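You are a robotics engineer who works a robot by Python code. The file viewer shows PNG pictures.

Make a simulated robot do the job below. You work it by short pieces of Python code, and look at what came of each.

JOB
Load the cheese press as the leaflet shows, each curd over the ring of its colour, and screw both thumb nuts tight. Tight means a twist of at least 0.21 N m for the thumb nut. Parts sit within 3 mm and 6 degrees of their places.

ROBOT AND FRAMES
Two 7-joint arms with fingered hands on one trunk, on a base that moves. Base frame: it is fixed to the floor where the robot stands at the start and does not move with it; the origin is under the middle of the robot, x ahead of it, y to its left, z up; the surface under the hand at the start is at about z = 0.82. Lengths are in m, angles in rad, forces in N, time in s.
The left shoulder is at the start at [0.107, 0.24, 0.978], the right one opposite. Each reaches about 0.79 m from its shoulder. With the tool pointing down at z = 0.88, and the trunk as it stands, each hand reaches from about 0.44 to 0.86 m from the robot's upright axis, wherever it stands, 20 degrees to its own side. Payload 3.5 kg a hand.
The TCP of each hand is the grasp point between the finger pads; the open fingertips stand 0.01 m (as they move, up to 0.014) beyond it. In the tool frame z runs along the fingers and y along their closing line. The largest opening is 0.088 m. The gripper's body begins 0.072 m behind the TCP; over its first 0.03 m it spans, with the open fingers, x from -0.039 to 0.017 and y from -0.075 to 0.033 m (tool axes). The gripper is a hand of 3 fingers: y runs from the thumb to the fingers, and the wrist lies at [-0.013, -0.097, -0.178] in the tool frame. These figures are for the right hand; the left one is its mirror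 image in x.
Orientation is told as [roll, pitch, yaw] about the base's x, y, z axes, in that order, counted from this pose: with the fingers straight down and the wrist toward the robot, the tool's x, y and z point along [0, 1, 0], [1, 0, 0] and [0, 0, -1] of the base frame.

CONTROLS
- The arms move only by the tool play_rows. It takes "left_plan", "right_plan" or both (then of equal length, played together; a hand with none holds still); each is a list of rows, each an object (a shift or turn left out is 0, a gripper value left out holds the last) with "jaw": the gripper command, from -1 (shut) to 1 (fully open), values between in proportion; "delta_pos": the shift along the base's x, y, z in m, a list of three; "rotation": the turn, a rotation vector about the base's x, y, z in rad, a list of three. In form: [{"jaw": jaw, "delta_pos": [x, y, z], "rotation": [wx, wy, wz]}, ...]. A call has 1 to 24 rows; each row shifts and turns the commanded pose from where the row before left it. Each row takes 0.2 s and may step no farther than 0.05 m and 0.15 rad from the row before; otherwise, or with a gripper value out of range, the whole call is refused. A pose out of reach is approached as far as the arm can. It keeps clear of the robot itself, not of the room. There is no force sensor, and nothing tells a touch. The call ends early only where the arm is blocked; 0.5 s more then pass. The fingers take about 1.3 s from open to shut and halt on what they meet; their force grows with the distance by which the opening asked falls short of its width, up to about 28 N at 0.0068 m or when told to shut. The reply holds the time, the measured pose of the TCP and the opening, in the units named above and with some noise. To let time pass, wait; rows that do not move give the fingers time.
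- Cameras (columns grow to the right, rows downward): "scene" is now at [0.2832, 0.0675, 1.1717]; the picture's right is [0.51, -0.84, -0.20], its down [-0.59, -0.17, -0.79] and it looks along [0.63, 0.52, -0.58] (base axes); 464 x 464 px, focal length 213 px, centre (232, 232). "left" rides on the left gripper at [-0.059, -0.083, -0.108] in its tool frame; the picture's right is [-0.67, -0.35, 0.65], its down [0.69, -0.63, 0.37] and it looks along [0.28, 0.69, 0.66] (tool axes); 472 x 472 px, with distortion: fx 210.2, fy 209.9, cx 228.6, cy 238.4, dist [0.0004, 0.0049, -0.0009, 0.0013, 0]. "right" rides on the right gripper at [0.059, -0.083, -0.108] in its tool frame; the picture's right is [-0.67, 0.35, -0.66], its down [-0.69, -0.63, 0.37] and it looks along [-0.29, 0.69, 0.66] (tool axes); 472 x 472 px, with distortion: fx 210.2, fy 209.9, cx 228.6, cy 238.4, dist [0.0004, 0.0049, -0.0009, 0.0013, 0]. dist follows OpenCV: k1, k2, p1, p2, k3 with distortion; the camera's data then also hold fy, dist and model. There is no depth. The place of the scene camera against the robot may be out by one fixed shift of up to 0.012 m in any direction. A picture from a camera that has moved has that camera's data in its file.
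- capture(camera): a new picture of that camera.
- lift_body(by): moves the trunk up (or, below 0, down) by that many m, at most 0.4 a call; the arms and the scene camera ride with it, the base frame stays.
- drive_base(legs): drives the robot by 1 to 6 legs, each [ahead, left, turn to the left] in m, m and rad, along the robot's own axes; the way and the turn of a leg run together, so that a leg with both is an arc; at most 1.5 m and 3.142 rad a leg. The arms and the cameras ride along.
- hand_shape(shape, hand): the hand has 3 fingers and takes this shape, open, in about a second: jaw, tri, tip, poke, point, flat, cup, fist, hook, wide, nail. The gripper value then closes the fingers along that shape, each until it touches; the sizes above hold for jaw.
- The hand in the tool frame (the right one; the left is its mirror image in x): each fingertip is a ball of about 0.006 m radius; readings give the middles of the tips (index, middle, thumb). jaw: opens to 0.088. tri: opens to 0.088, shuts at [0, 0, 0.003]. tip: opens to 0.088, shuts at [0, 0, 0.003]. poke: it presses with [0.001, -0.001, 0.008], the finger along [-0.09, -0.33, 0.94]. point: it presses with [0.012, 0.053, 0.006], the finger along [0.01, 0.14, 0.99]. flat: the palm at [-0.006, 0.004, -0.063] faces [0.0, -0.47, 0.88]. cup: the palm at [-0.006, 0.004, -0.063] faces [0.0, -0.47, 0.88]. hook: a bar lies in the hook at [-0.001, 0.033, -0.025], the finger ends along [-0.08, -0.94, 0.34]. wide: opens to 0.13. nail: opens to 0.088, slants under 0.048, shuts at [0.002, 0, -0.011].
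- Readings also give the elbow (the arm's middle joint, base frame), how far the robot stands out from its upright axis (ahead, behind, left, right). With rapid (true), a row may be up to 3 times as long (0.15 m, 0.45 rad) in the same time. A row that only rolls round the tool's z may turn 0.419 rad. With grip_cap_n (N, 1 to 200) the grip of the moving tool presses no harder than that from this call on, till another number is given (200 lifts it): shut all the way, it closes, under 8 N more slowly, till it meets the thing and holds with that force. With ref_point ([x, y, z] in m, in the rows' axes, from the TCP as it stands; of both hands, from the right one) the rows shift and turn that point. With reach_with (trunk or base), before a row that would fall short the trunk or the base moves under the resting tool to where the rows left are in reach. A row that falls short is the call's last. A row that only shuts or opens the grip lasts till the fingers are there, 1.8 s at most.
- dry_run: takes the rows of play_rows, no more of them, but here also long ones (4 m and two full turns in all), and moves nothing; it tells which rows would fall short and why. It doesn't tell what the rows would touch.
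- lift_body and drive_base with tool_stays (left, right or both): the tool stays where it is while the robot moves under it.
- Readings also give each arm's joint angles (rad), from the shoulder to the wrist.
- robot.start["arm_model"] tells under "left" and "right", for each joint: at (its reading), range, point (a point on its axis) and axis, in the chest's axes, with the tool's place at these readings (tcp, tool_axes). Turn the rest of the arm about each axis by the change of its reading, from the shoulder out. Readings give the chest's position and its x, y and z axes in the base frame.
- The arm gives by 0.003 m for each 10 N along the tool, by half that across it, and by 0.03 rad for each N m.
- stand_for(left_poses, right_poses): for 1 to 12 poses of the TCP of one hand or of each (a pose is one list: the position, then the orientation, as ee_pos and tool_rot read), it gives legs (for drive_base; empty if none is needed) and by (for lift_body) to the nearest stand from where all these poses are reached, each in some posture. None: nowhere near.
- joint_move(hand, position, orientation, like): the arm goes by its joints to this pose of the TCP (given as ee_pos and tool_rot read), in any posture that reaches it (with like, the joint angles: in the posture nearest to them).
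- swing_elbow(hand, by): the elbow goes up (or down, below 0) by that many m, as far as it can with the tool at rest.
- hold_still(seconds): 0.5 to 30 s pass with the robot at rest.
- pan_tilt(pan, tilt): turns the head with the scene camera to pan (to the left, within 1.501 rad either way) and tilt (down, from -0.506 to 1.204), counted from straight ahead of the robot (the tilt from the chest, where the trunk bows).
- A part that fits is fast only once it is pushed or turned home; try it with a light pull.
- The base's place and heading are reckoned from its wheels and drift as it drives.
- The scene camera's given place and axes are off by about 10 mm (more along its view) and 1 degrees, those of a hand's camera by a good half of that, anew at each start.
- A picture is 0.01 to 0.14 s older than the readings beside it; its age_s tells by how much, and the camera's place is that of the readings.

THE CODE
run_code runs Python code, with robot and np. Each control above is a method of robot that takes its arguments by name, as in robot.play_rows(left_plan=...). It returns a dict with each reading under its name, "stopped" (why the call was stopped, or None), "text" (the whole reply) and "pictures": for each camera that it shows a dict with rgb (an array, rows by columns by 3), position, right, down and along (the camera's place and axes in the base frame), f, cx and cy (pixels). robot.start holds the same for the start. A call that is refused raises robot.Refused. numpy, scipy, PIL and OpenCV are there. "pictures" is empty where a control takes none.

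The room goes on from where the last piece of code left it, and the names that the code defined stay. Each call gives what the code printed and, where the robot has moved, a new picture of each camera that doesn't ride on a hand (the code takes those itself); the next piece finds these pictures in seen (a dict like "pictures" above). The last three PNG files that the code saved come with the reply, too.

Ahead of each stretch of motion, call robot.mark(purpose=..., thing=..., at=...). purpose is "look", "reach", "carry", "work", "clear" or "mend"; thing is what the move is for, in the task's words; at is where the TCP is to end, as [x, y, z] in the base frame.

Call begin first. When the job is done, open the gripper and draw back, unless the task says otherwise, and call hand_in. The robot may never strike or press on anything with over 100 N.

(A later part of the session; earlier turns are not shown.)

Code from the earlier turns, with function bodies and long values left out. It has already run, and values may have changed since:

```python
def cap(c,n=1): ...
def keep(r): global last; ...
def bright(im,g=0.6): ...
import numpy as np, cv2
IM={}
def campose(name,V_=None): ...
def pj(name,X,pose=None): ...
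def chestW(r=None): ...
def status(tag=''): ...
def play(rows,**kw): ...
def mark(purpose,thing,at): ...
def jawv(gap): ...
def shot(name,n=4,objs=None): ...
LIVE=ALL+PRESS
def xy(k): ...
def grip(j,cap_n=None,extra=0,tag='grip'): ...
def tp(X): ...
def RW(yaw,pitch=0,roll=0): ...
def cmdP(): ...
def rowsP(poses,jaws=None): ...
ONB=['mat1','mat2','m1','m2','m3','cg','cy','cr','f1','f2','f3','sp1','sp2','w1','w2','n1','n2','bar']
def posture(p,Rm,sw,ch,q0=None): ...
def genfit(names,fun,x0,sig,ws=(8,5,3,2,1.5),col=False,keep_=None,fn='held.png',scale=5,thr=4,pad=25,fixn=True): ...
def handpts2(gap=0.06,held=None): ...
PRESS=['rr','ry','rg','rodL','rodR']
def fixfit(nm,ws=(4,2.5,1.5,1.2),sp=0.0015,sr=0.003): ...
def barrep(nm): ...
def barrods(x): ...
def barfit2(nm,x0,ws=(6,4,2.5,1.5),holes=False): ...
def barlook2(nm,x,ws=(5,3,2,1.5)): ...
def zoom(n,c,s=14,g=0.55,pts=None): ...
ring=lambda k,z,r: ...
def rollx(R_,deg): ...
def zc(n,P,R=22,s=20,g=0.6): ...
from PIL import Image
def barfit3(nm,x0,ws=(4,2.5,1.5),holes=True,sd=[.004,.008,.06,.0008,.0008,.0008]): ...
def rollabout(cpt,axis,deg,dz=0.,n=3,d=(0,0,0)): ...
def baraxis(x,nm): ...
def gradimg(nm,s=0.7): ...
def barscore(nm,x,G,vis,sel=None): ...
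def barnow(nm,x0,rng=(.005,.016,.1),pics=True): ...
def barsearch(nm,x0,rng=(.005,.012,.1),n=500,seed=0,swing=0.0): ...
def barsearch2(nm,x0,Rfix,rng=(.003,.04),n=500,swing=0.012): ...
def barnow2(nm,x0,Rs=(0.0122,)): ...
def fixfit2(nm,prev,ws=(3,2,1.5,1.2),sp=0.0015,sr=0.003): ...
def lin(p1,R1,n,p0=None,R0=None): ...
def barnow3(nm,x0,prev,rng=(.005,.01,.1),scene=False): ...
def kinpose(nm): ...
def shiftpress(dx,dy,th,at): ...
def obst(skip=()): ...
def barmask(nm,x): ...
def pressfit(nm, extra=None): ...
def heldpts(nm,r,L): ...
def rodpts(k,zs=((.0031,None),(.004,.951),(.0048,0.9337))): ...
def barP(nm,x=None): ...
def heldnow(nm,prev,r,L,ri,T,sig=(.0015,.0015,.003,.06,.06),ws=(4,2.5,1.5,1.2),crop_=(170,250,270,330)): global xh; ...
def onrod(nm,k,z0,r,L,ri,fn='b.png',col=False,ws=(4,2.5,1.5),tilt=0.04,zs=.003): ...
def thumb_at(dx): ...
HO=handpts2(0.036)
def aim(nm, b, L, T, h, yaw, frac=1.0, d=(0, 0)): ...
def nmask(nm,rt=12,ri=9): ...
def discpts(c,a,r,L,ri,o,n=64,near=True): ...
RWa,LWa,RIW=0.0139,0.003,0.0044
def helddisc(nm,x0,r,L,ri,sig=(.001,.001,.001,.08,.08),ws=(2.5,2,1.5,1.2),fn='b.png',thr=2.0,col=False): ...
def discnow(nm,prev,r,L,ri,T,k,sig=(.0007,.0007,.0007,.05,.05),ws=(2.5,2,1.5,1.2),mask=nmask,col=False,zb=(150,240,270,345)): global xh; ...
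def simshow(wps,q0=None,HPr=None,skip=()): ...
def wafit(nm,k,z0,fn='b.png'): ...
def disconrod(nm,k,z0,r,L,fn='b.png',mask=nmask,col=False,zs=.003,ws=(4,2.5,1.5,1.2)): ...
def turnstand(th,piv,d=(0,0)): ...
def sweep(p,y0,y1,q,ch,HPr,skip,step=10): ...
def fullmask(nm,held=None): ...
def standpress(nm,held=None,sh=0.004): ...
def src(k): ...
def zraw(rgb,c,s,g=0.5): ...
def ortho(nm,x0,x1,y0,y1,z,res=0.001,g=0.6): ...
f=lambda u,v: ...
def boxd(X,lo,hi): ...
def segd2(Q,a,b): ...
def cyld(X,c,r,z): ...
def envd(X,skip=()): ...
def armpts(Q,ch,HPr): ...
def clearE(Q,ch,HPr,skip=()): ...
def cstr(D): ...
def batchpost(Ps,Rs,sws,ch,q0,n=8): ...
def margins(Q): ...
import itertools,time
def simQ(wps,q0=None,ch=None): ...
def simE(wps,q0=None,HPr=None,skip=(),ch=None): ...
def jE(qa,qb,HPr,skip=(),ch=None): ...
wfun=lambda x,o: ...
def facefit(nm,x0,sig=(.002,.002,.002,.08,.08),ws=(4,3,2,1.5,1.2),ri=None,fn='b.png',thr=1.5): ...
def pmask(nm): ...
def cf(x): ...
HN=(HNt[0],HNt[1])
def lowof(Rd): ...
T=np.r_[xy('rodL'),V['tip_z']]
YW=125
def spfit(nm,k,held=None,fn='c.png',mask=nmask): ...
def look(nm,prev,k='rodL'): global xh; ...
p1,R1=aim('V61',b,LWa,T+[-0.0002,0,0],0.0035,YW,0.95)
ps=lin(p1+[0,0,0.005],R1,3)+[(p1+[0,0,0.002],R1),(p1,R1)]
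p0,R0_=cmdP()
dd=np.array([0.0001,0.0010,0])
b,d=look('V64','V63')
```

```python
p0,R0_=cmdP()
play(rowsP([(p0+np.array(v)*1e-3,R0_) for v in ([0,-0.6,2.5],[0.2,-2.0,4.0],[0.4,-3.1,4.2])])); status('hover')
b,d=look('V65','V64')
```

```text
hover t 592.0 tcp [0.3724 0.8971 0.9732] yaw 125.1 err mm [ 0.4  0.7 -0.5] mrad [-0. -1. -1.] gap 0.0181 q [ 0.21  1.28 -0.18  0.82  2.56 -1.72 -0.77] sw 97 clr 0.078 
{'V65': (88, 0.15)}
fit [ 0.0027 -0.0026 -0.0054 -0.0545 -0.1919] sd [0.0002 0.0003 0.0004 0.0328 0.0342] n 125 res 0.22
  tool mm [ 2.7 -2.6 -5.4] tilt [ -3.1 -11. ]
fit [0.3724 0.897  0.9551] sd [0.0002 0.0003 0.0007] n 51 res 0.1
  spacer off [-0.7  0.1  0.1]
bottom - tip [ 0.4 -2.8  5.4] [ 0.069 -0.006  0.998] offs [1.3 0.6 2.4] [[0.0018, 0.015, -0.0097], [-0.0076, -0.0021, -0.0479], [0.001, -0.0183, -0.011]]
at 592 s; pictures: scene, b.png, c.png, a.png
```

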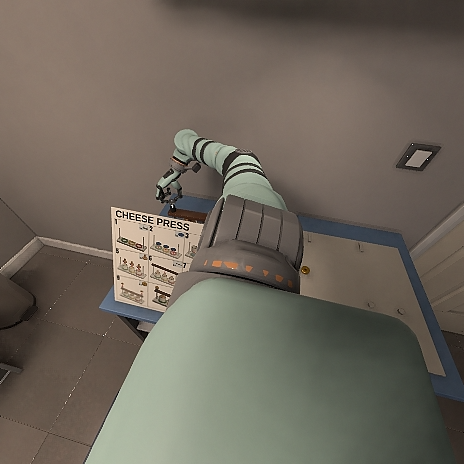

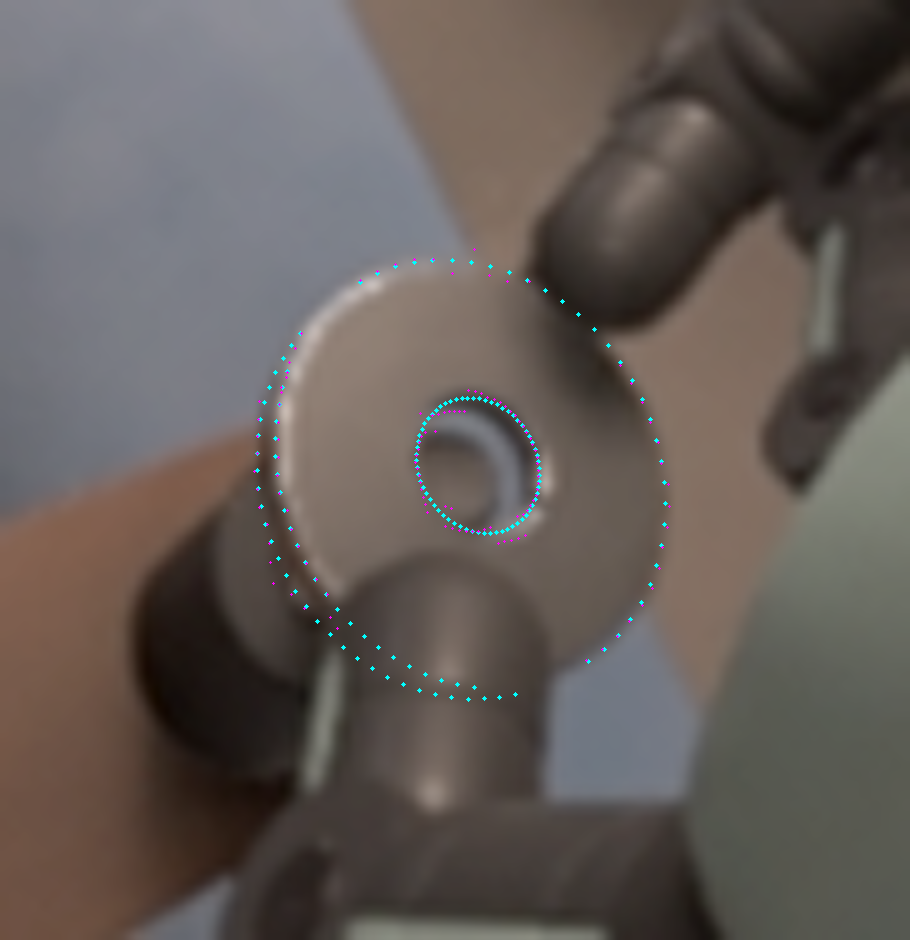

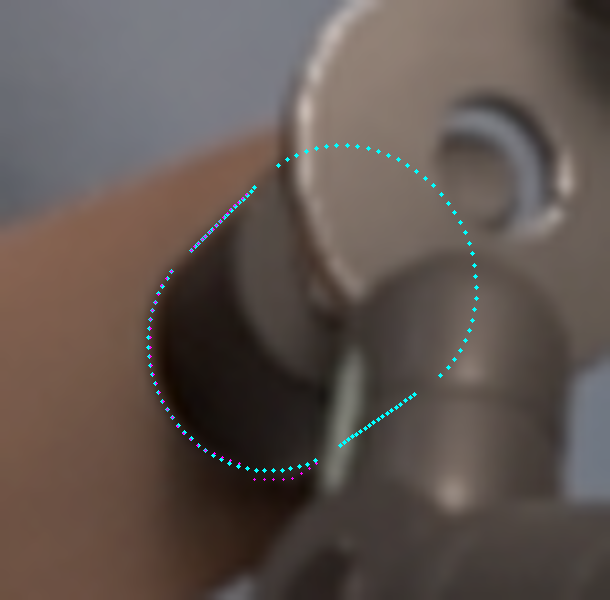

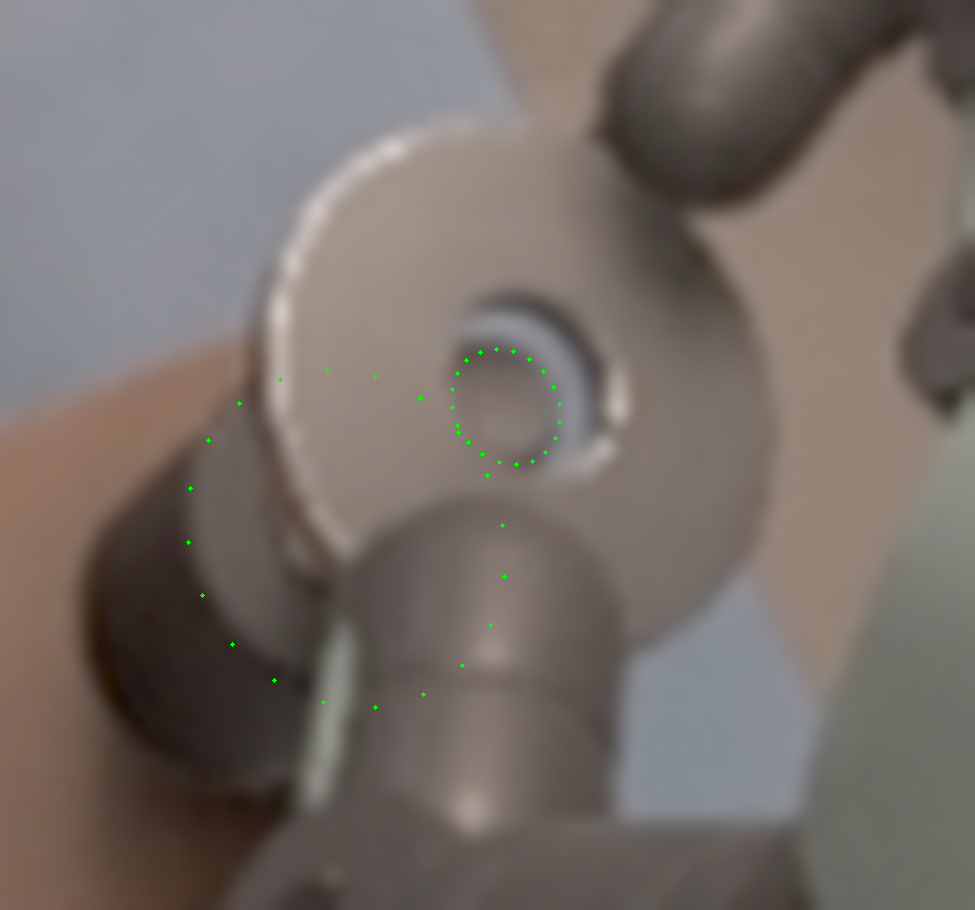

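```python
p0,R0_=cmdP()
play(rowsP([(p0+np.array(v)*1e-3,R0_) for v in ([0.1,0.7,-0.8],[0.1,0.8,-2.2])])); status('hover')
b,d=look('V66','V65'); import os; os.remove('b.png'); os.remove('c.png')
```

```text
hover t 592.7 tcp [0.3698 0.8975 0.9726] yaw 125.3 err mm [-2.3  0.3  1.1] mrad [ 0. -2. -3.] gap 0.0187 q [ 0.21  1.28 -0.18  0.83  2.56 -1.71 -0.77] sw 97 clr 0.078 
{'V66': (83, 0.18)}
fit [ 0.0026 -0.0031 -0.005  -0.0729 -0.2238] sd [0.0002 0.0003 0.0004 0.0352 0.0404] n 117 res 0.33
  tool mm [ 2.6 -3.1 -5. ] tilt [ -4.2 -12.8]
fit [0.3722 0.897  0.955 ] sd [0.0001 0.0003 0.0007] n 40 res 0.05
  spacer off [-0.9  0.   0. ]
bottom - tip [-0.8 -3.   4.1] [ 0.051 -0.04   0.998] offs [-0.4 -0.1  3.8] [[0.0011, 0.0136, -0.0113], [-0.0074, -0.0021, -0.0488], [0.0029, -0.0178, -0.0103]]
at 593 s; pictures: scene, a.png
```

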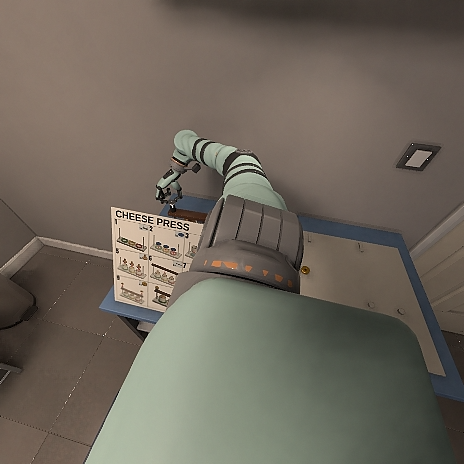

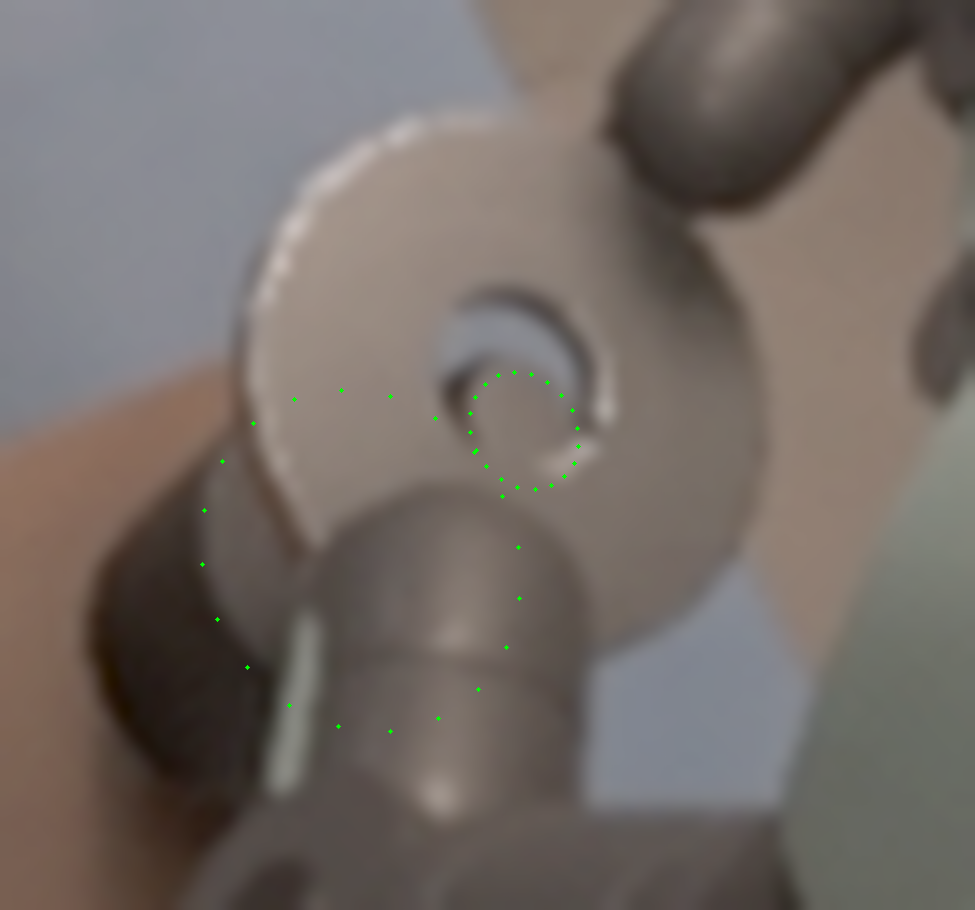

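```python
p0,R0_=cmdP()
play(rowsP([(p0+np.array(v)*1e-3,R0_) for v in ([0.7,0.2,0],[1.3,0.4,0])])); status('hover')
b,d=look('V67','V66'); os.remove('b.png'); os.remove('c.png')
```

```text
hover t 593.5 tcp [0.3731 0.8994 0.9721] yaw 125.3 err mm [-0.3  1.8  0.6] mrad [ 0.  0. -3.] gap 0.0184 q [ 0.22  1.27 -0.18  0.81  2.55 -1.72 -0.77] sw 98 clr 0.077 
{'V67': (83, 0.15)}
fit [ 0.0027 -0.0031 -0.0049 -0.0616 -0.2553] sd [0.0002 0.0003 0.0004 0.0388 0.0362] n 119 res 0.34
  tool mm [ 2.7 -3.1 -4.9] tilt [ -3.5 -14.6]
fit [0.3724 0.8973 0.9551] sd [0.0002 0.0003 0.0007] n 48 res 0.07
  spacer off [-0.8  0.3  0.1]
bottom - tip [ 0.8 -1.7  3.3] [ 0.021 -0.046  0.999] offs [-0.   0.9  3.1] [[0.0011, 0.0136, -0.0113], [-0.0074, -0.0021, -0.0488], [0.0029, -0.0178, -0.0103]]
at 593 s; pictures: scene, a.png
```

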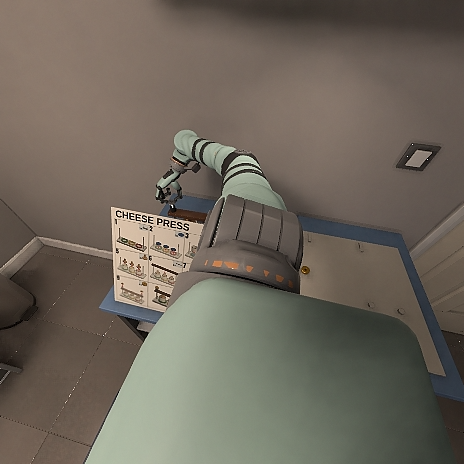

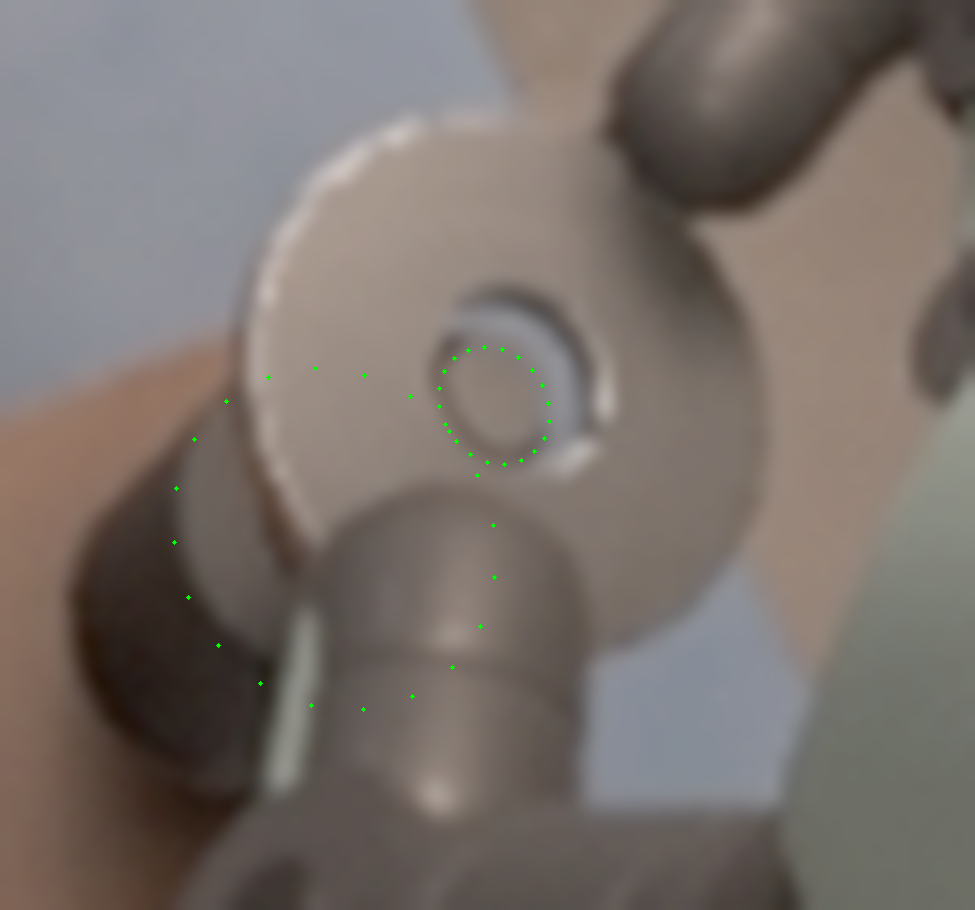

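```python
p0,R0_=cmdP()
play(rowsP([(p0+np.array(v)*1e-3,R0_) for v in ([0,-0.1,-0.7],[0,-0.2,-1.4],[0,-0.2,-2.0])])); status('on')
b,d=look('V68','V67'); os.remove('b.png'); os.remove('c.png')
```

```text
on t 594.5 tcp [0.3729 0.8977 0.9719] yaw 125.3 err mm [-0.5  0.3  2.4] mrad [ 0. -2. -3.] gap 0.0183 q [ 0.22  1.26 -0.18  0.8   2.55 -1.72 -0.78] sw 98 clr 0.076 
{'V68': (89, 0.14)}
fit [ 0.0022 -0.003  -0.0051 -0.0536 -0.2219] sd [0.0002 0.0003 0.0004 0.0308 0.0386] n 119 res 0.34
  tool mm [ 2.2 -3.  -5.1] tilt [ -3.1 -12.7]
fit [0.3726 0.8972 0.9552] sd [0.0001 0.0003 0.0007] n 48 res 0.1
  spacer off [-0.6  0.2  0.2]
bottom - tip [ 1.8 -1.8  2.1] [ 0.045 -0.021  0.999] offs [0.7 0.6 3.8] [[0.0023, 0.0155, -0.0103], [-0.0074, -0.0021, -0.0488], [0.0021, -0.0171, -0.0097]]
at 594 s; pictures: scene, a.png
```

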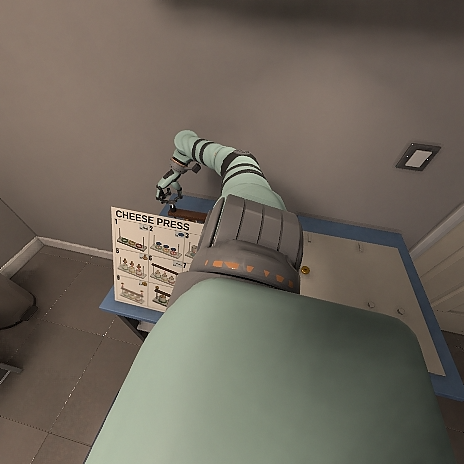

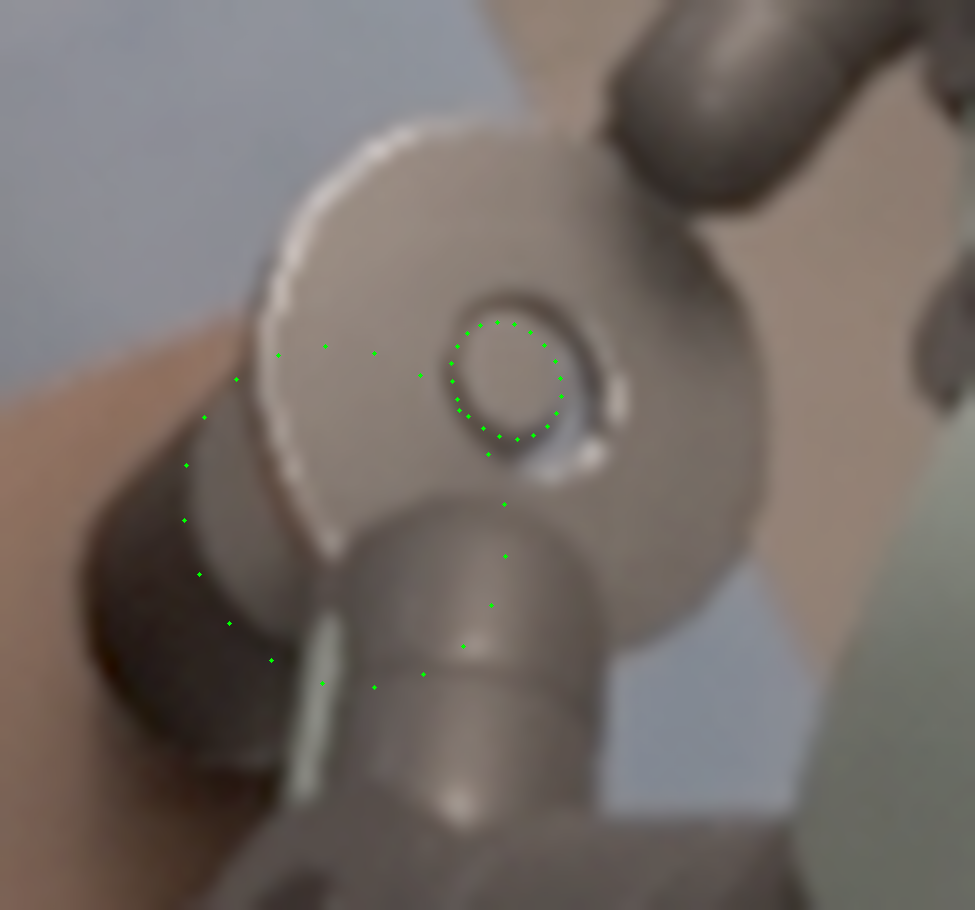

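```python
p0,R0_=cmdP()
play(rowsP([(p0+np.array(v)*1e-3,R0_) for v in ([-0.6,-0.1,-0.4],[-0.8,-0.2,-1.5],[-0.8,-0.2,-2.8])])); status('on')
b,d=look('V69','V68'); os.remove('b.png'); os.remove('c.png')
```

```text
on t 595.4 tcp [0.3743 0.8977 0.9681] yaw 125.1 err mm [1.7 0.5 1.4] mrad [-0. -1. -1.] gap 0.0183 q [ 0.23  1.26 -0.18  0.79  2.55 -1.72 -0.78] sw 98 clr 0.074 
{'V69': (82, 0.17)}
fit [ 0.0027 -0.0026 -0.0052 -0.0565 -0.2342] sd [0.0003 0.0003 0.0004 0.0353 0.0372] n 108 res 0.32
  tool mm [ 2.7 -2.6 -5.2] tilt [ -3.2 -13.4]
fit [0.3725 0.8973 0.9551] sd [0.0001 0.0003 0.0007] n 42 res 0.07
  spacer off [-0.6  0.3  0.1]
bottom - tip [ 0.8 -1.9 -0.9] [ 0.035 -0.03   0.999] offs [1.  0.7 3.3] [[0.0023, 0.0155, -0.0103], [-0.0074, -0.0021, -0.0488], [0.0016, -0.0177, -0.0093]]
at 595 s; pictures: scene, a.png
```

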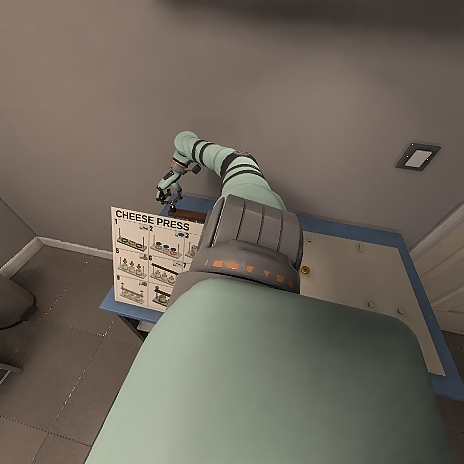

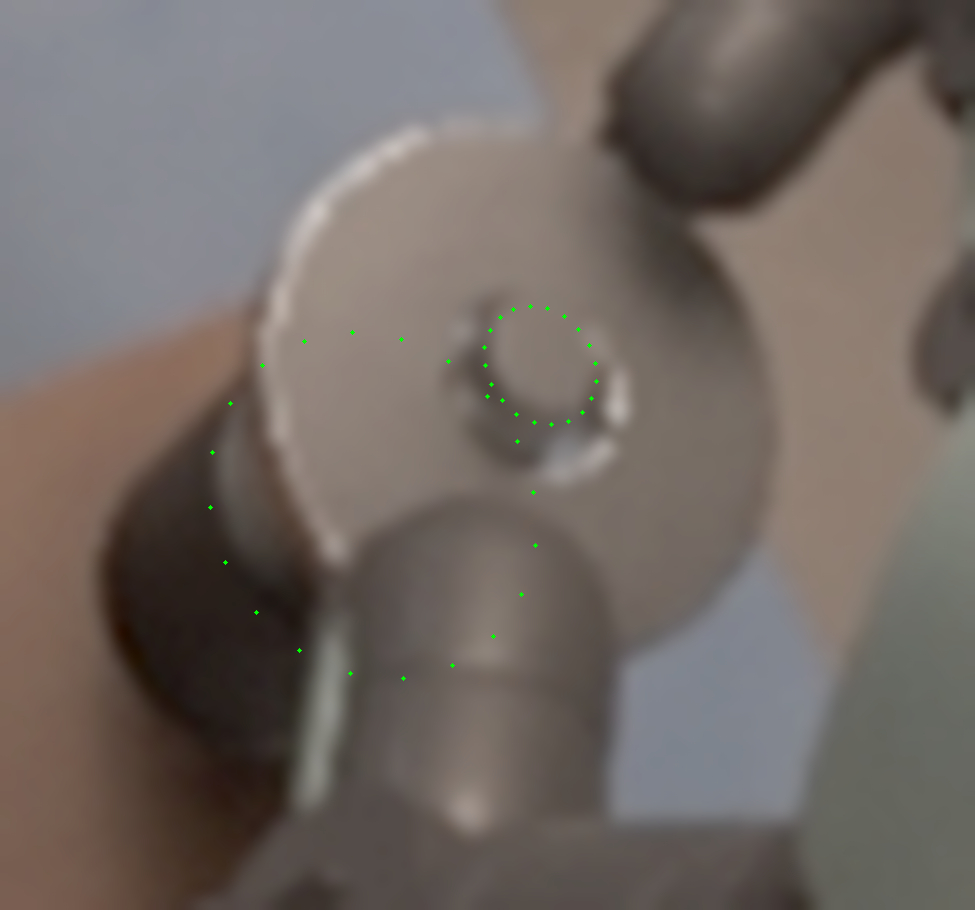

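```python
p0,R0_=cmdP()
play(rowsP([(p0+np.array([-0.4,0,-h])*1e-3,R0_) for h in (2,5,8,11,13.5,15)])); status('down')
mark('clear','washer',p0+[0,0,0.04]); grip(jawv(0.040),14)
shot('V70',objs=PRESS); fullmask('V70'); fixfit2('V70','V69')
x=disconrod('V70','rodL',0.9555,RWa,LWa)
Image.fromarray(zoom('V70',(170,245,265,335),10,0.6)).save('a.png')
```

```text
down t 596.9 tcp [0.3717 0.8969 0.9537] yaw 125.1 err mm [-0.5 -0.3  2. ] mrad [-0. -1. -1.] gap 0.0183 q [ 0.23  1.23 -0.18  0.76  2.52 -1.71 -0.82] sw 99 clr 0.067 
grip t 598.2 tcp [0.3717 0.8966 0.9535] yaw 125.3 err mm [-0.5 -0.6  1.8] mrad [ 0. -2. -3.] gap 0.0403 q [ 0.23  1.23 -0.18  0.76  2.52 -1.71 -0.82] sw 99 clr 0.067 
   tips [[0.0009, 0.0258, -0.0107], [-0.0072, -0.0035, -0.0397], [0.0, -0.0261, -0.011]]
{'V70': (87, 0.17)}
fit [ 0.3728  0.8967  0.9561  0.0017 -0.0643] sd [0.0002 0.0004 0.0007 0.0335 0.0238] n 69 res 0.31
off rod mm [-0.3 -0.2] bottom z 0.9561 top 0.9591 tilt [ 0.1 -3.7]
at 598 s; pictures: scene, b.png, a.png
```

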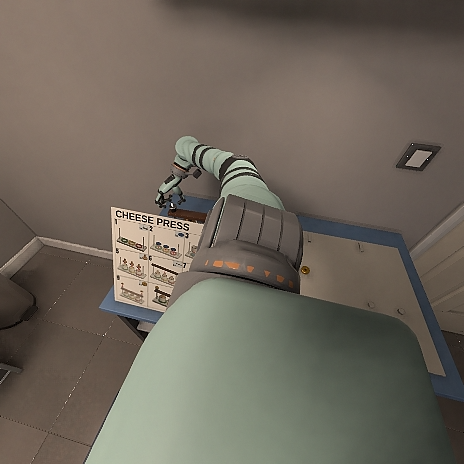

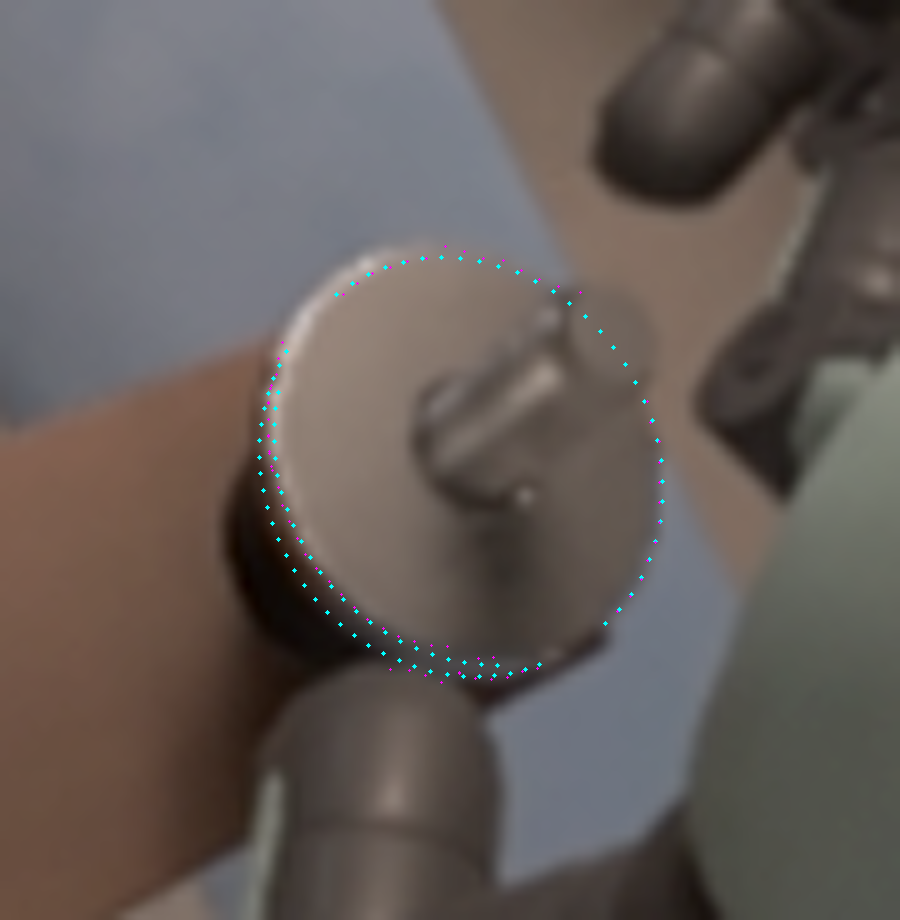

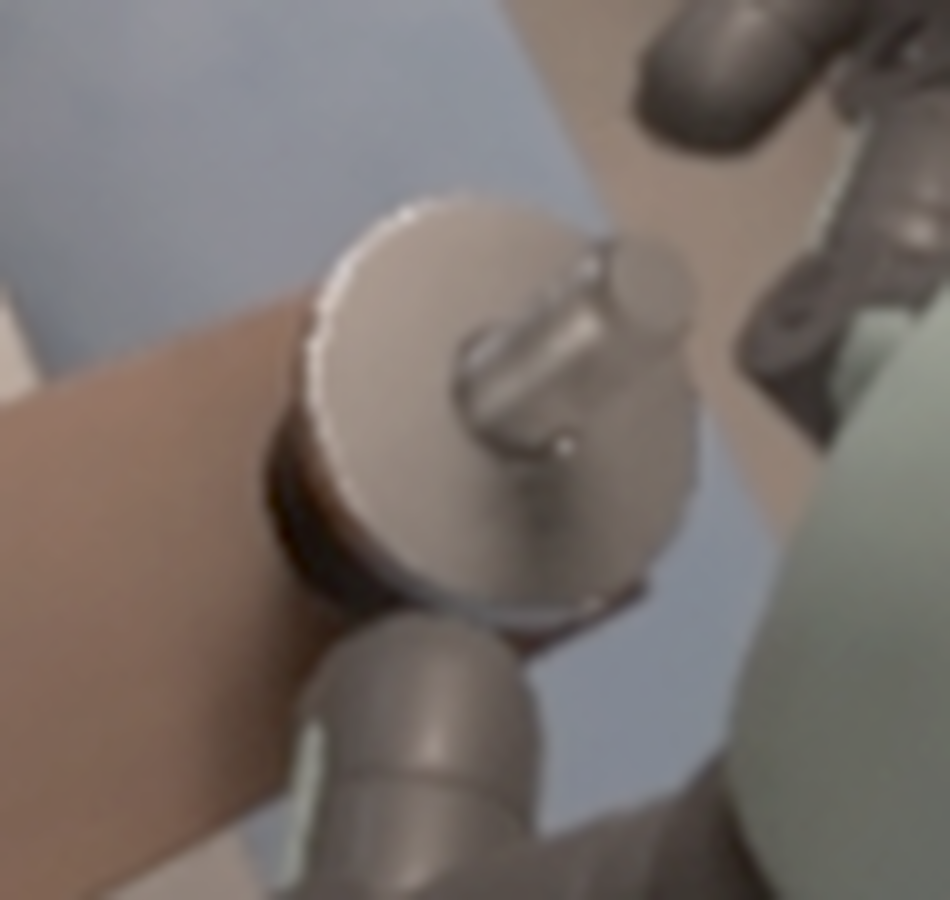

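```python
an=np.linspace(0,2*np.pi,41)[:-1]
def tipfun(x,o): return np.c_[x[0]+x[3]*np.cos(an),x[1]+x[3]*np.sin(an),x[2]+0*an],np.c_[-np.sin(an),np.cos(an),0*an],np.array(['t']*len(an))
fullmask('V46'); fixfit('V46')
ims=[]
for nm_ in ('V70','V45','V46','V42'): IM[nm_]['mask']=None
for names in (['V70','V45','V46','V42'],['V45','V70','V46'],['V46','V70','V45']):
    xt=genfit(names,tipfun,[*xy('rodL'),0.9765,0.0031],[.002,.002,.003,.0005],ws=(1.5,1.2,1.0),fn='b.png',thr=1.5,pad=8); ims.append(np.array(Image.open('b.png').resize((400,400),Image.BICUBIC)))
Image.fromarray(np.hstack(ims)).save('b.png'); print(xy('rodL'))
# washer radius, given that it lies on the spacer
nmask('V70'); x=genfit(['V70'],lambda x,o:discpts(np.r_[x[:2],0.955+x[3]/2],[0,0,1.],x[2],x[3],None,o),[*xy('rodL'),0.0141,0.003],[.001,.001,.001,.0005],ws=(2,1.5,1.2),fn='a.png',thr=2.0)
Image.fromarray(zoom('V25',(0,0,472,472),2,0.6)).save('c.png')
```

```text
{'V46': (188, 0.21)}
fit [0.3732 0.8965 0.9762 0.0033] sd [0.0001 0.0002 0.0003 0.0001] n 116 res 0.4
fit [0.3734 0.8963 0.9766 0.0033] sd [0.0001 0.0002 0.0002 0.0001] n 99 res 0.43
fit [0.3734 0.8963 0.9766 0.0033] sd [0.0001 0.0002 0.0002 0.0001] n 99 res 0.43
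[0.3731 0.897 ]
fit [0.3723 0.8971 0.0145 0.0032] sd [0.0001 0.0003 0.0001 0.0004] n 69 res 0.2
at 598 s; pictures: b.png, a.png, c.png
```

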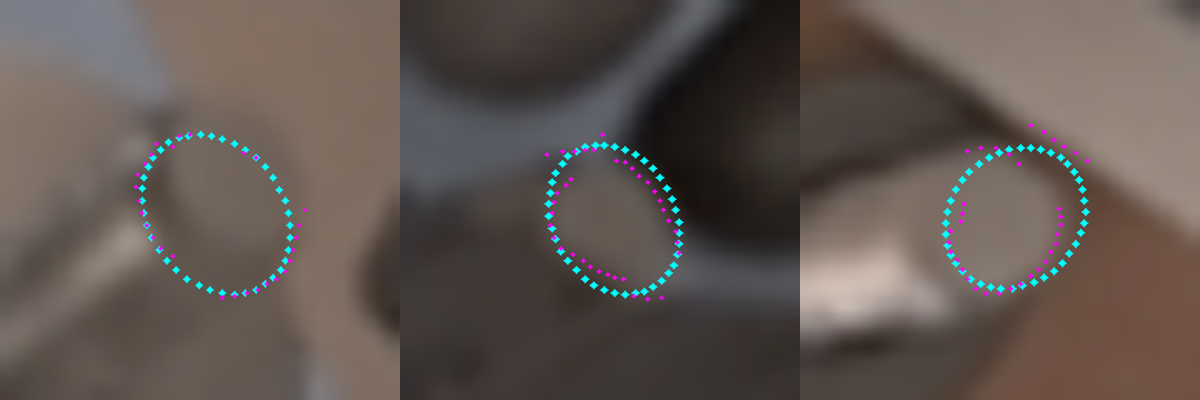

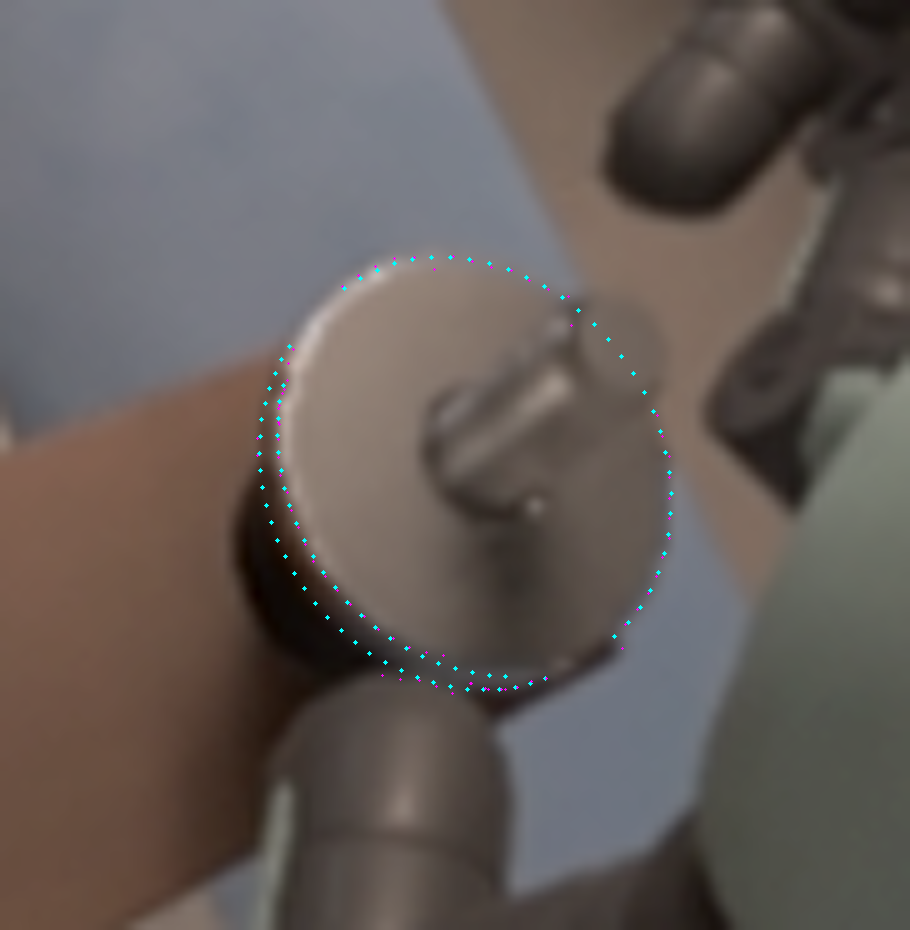

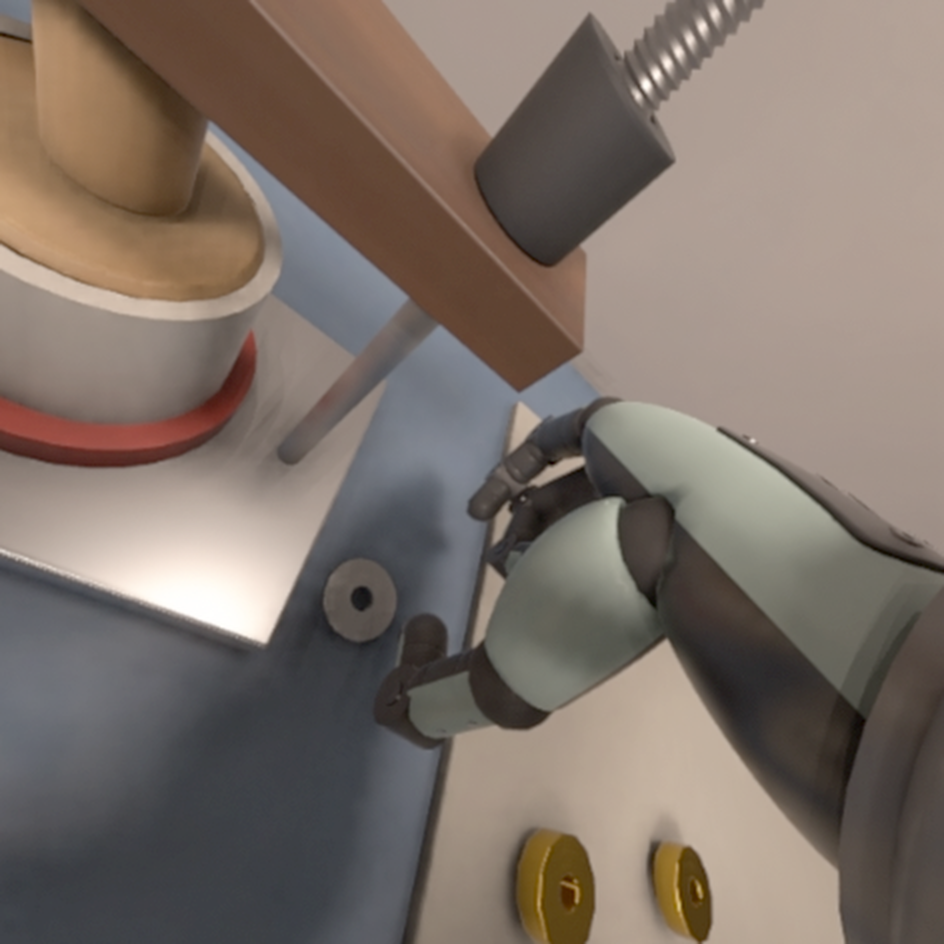

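```python
nm='V25'; o,Rc_=campose(nm); c=np.r_[xy('rodR'),0.965]; print(o)
e1=o-c; e1[2]=0; e1/=np.linalg.norm(e1); rt=np.cross([0,0,1.],e1)
zs=np.arange(0.978,0.950,-0.00003); ss=np.arange(-0.008,0.008,0.00003); Z,S=np.meshgrid(zs,ss,indexing='ij')
P=c[None,None]*[1,1,0]+S[...,None]*rt+0.003*e1+Z[...,None]*[0,0,1.]; u=pj(nm,P.reshape(-1,3))
im=cv2.remap(bright(IM[nm]['p']['rgb'],0.8),u[:,0].reshape(Z.shape).astype(np.float32),u[:,1].reshape(Z.shape).astype(np.float32),cv2.INTER_CUBIC)
Image.fromarray(im).save('a.png'); Image.fromarray(zoom(nm,(245,405,365,471),9,0.7)).save('b.png')
```

```text
[0.3006 0.6275 0.9594]
at 598 s; pictures: a.png, b.png
```

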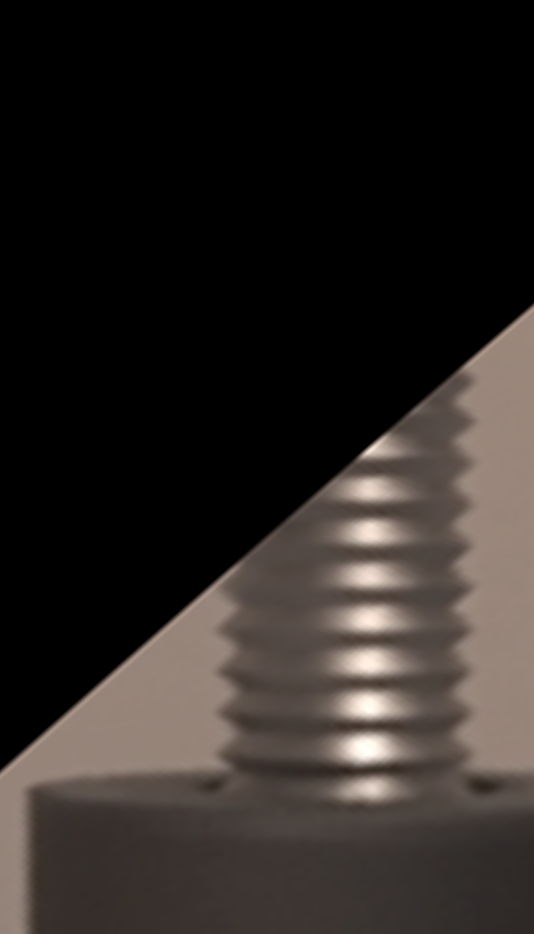

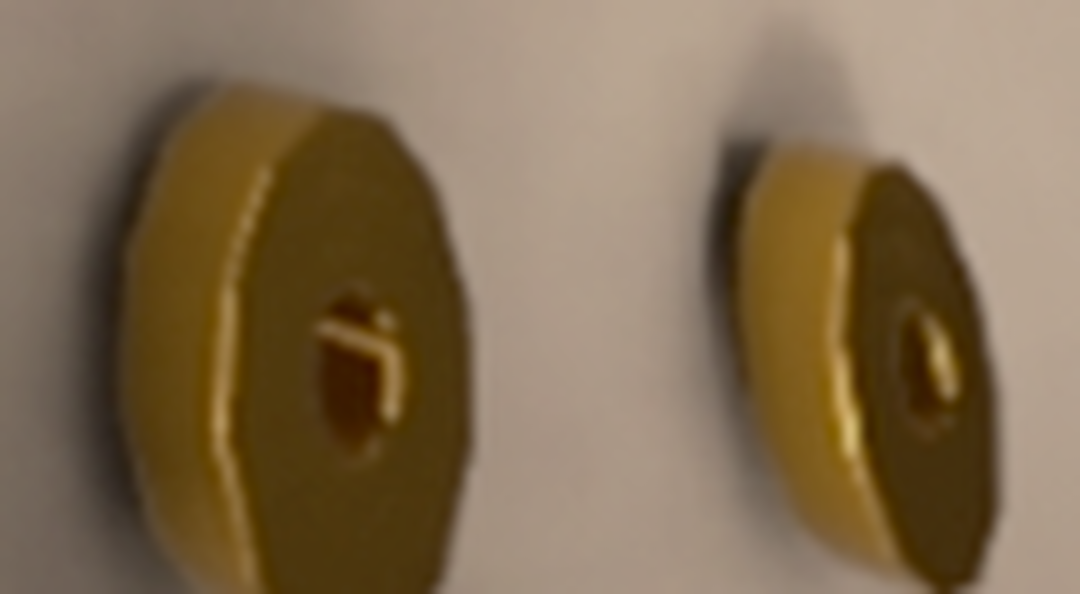

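```python
ps_=cap('scene',6); Image.fromarray(zraw(ps_['rgb'],(108,235,185,315),12,0.9)).save('a.png')
ch=chestW(); qn=np.array(last['right_joint angles']); print(xy('n1'),xy('n2'),ONB,LIVE)
HJo=handpts2(0.046)
for k in ('n2','n1'):
    C=list(itertools.product(range(-15,121,15),range(75,181,15)))
    Q,ok=batchpost([np.r_[xy(k),0.8405]]*len(C),[RW(c[0]) for c in C],[c[1] for c in C],ch,np.array([-0.6,1.2,0.05,1.5,0.95,-0.8,1.4])); D,sw=clearE(Q,ch,HJo,('table',k)); cl=np.min(list(D.values()),0); mg=margins(Q)
    sc=np.where(ok,np.minimum(cl,mg*0.15),-1); print(k)
    for i in np.argsort(-sc)[:6]: print('   ',C[i],round(sc[i],3),cstr({k_:v[i] for k_,v in D.items()}),'mg %.2f'%mg[i],Q[i].round(2))
```

```text
[0.2866 0.4744] [0.2934 0.3913] ['n1', 'n2'] ['n1', 'n2', 'rr', 'ry', 'rg', 'rodR', 'rodL', 'mg', 'mr', 'my', 'fg', 'fy', 'fr']
n2
    (30, 165) 0.047 n1 0.047 mg 0.32 [-0.2  -0.08  2.13  1.71  1.36 -1.77 -0.58]
    (15, 165) 0.039 n1 0.056 mg 0.26 [-0.15 -0.14  2.13  1.8   1.18 -1.59 -0.41]
    (45, 150) 0.037 n1 0.037 mg 0.31 [-0.43 -0.09  1.86  1.61  1.57 -1.73 -0.7 ]
    (45, 165) 0.037 n1 0.037 mg 0.38 [-0.25 -0.02  2.11  1.6   1.51 -1.96 -0.71]
    (45, 120) 0.037 n1 0.037 mg 0.30 [-0.82 -0.1   1.31  1.61  1.69 -1.26 -0.73]
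    (45, 135) 0.037 n1 0.037 mg 0.28 [-0.62 -0.12  1.58  1.61  1.62 -1.5  -0.71]
n1
    (45, 120) 0.04 n2 0.046 mg 0.27 [-0.82 -0.13  1.12  1.84  1.45 -1.12 -0.49]
    (60, 135) 0.039 n2 0.039 mg 0.28 [-0.61 -0.12  1.4   1.75  1.62 -1.54 -0.71]
    (60, 120) 0.039 n2 0.039 mg 0.34 [-0.81 -0.06  1.14  1.75  1.66 -1.28 -0.73]
    (60, 165) 0.039 leaf 0.055 n2 0.039 mg 0.32 [-0.2  -0.08  1.94  1.75  1.55 -2.04 -0.7 ]
    (60, 150) 0.039 n2 0.039 mg 0.27 [-0.4  -0.13  1.68  1.75  1.59 -1.79 -0.7 ]
    (45, 165) 0.037 leaf 0.054 n2 0.046 mg 0.25 [-0.15 -0.15  1.96  1.84  1.4  -1.84 -0.6 ]
at 598 s; pictures: a.png
```

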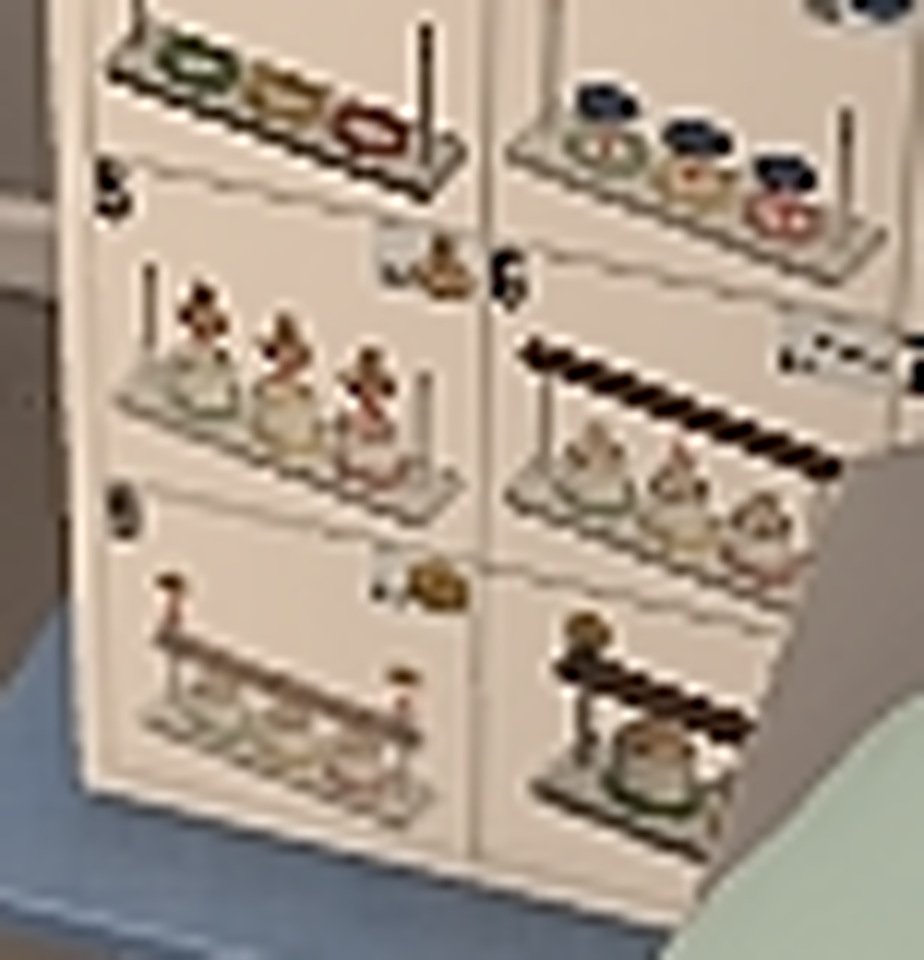

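```python
p0,R0_=cmdP(); w1=(np.array([0.378,0.86,1.05]),RW(115,0,4))
q1=simE([(p0+[0,0,0.035],R0_),w1],None,HN,('rodL',))
Pn=np.r_[xy('n2'),0.885]
for yw,sw in ((40,120),(45,125),(45,135),(55,120)):
    qb,ok=posture(Pn,RW(yw),sw,ch,np.array([-0.6,1.2,0.05,1.5,0.95,-0.8,1.4])); print(yw,sw,ok); jE(q1,qb,HO); simE([(np.r_[xy('n2'),0.8405],RW(yw))],qb,HJo,('table','n2'))
    for wp,y2,s2 in (([0.38,0.52,1.05],70,110),):
        qm,ok=posture(np.array(wp),RW(y2),s2,ch,q1); jE(q1,qm,HO); jE(qm,qb,HO)
```

```text
[0.372 0.897 0.987] leaf 0.070 press 0.016 | mg 0.29 sw 97 [ 0.21  1.3  -0.17  0.85  2.57 -1.73 -0.74]
[0.378 0.86  1.05 ] press 0.047 | mg 0.29 sw 82 [-0.51  1.51  0.32  1.33  2.55 -1.26 -0.73]
40 120 True
joint leaf 0.060 press -0.008 rodL 0.044 rodR -0.012 table 0.045 n1 0.044 n2 0.032 dev 0.061 zmin 0.885 dq 1.64 mg 0.27 sw 119 [-0.87 -0.13  1.33  1.77  1.65 -1.29 -0.51]
[0.293 0.391 0.84 ] n1 0.040 | mg 0.27 sw 120 [-0.79 -0.13  1.33  1.65  1.61 -1.23 -0.65]
joint press 0.065 rodL 0.054 rodR 0.033 dev 0.040 zmin 1.012 dq 1.03 mg 0.05 sw 109 [-1.1   0.48  1.24  1.84  2.08 -1.46 -0.32]
joint table 0.045 n1 0.058 n2 0.032 dev 0.026 zmin 0.885 dq 0.61 mg 0.05 sw 119 [-0.87 -0.13  1.33  1.77  1.65 -1.29 -0.51]
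45 125 True
joint leaf 0.060 press -0.007 rodL 0.048 rodR -0.010 table 0.045 n1 0.047 n2 0.032 dev 0.060 zmin 0.885 dq 1.63 mg 0.28 sw 124 [-0.8  -0.12  1.43  1.74  1.71 -1.43 -0.58]
[0.293 0.391 0.84 ] n1 0.037 | mg 0.28 sw 126 [-0.73 -0.12  1.43  1.61  1.66 -1.37 -0.72]
joint press 0.065 rodL 0.054 rodR 0.033 dev 0.040 zmin 1.012 dq 1.03 mg 0.05 sw 109 [-1.1   0.48  1.24  1.84  2.08 -1.46 -0.32]
joint table 0.045 n1 0.056 n2 0.032 dev 0.029 zmin 0.885 dq 0.60 mg 0.05 sw 124 [-0.8  -0.12  1.43  1.74  1.71 -1.43 -0.58]
45 135 True
joint leaf 0.053 press -0.004 rodL 0.055 rodR -0.002 table 0.045 n1 0.052 n2 0.032 dev 0.066 zmin 0.885 dq 1.64 mg 0.27 sw 134 [-0.66 -0.13  1.61  1.74  1.68 -1.6  -0.56]
[0.293 0.391 0.84 ] n1 0.037 | mg 0.27 sw 136 [-0.59 -0.12  1.62  1.61  1.62 -1.53 -0.71]
joint press 0.065 rodL 0.054 rodR 0.033 dev 0.040 zmin 1.012 dq 1.03 mg 0.05 sw 109 [-1.1   0.48  1.24  1.84  2.08 -1.46 -0.32]
joint table 0.045 n1 0.056 n2 0.032 dev 0.037 zmin 0.885 dq 0.60 mg 0.05 sw 134 [-0.66 -0.13  1.61  1.74  1.68 -1.6  -0.56]
55 120 True
joint leaf 0.068 press -0.007 rodL 0.047 rodR -0.011 table 0.045 n1 0.044 n2 0.032 dev 0.058 zmin 0.885 dq 1.56 mg 0.28 sw 119 [-0.88 -0.05  1.34  1.67  1.84 -1.46 -0.73]
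[0.293 0.391 0.84 ] n1 0.032 | mg 0.30 sw 121 [-0.79 -0.05  1.35  1.54  1.79 -1.41 -0.86]
joint press 0.065 rodL 0.054 rodR 0.033 dev 0.040 zmin 1.012 dq 1.03 mg 0.05 sw 109 [-1.1   0.48  1.24  1.84  2.08 -1.46 -0.32]
joint table 0.045 n1 0.054 n2 0.032 dev 0.027 zmin 0.885 dq 0.53 mg 0.05 sw 119 [-0.88 -0.05  1.34  1.67  1.84 -1.46 -0.73]
at 598 s; pictures: none, as the robot has not moved
```

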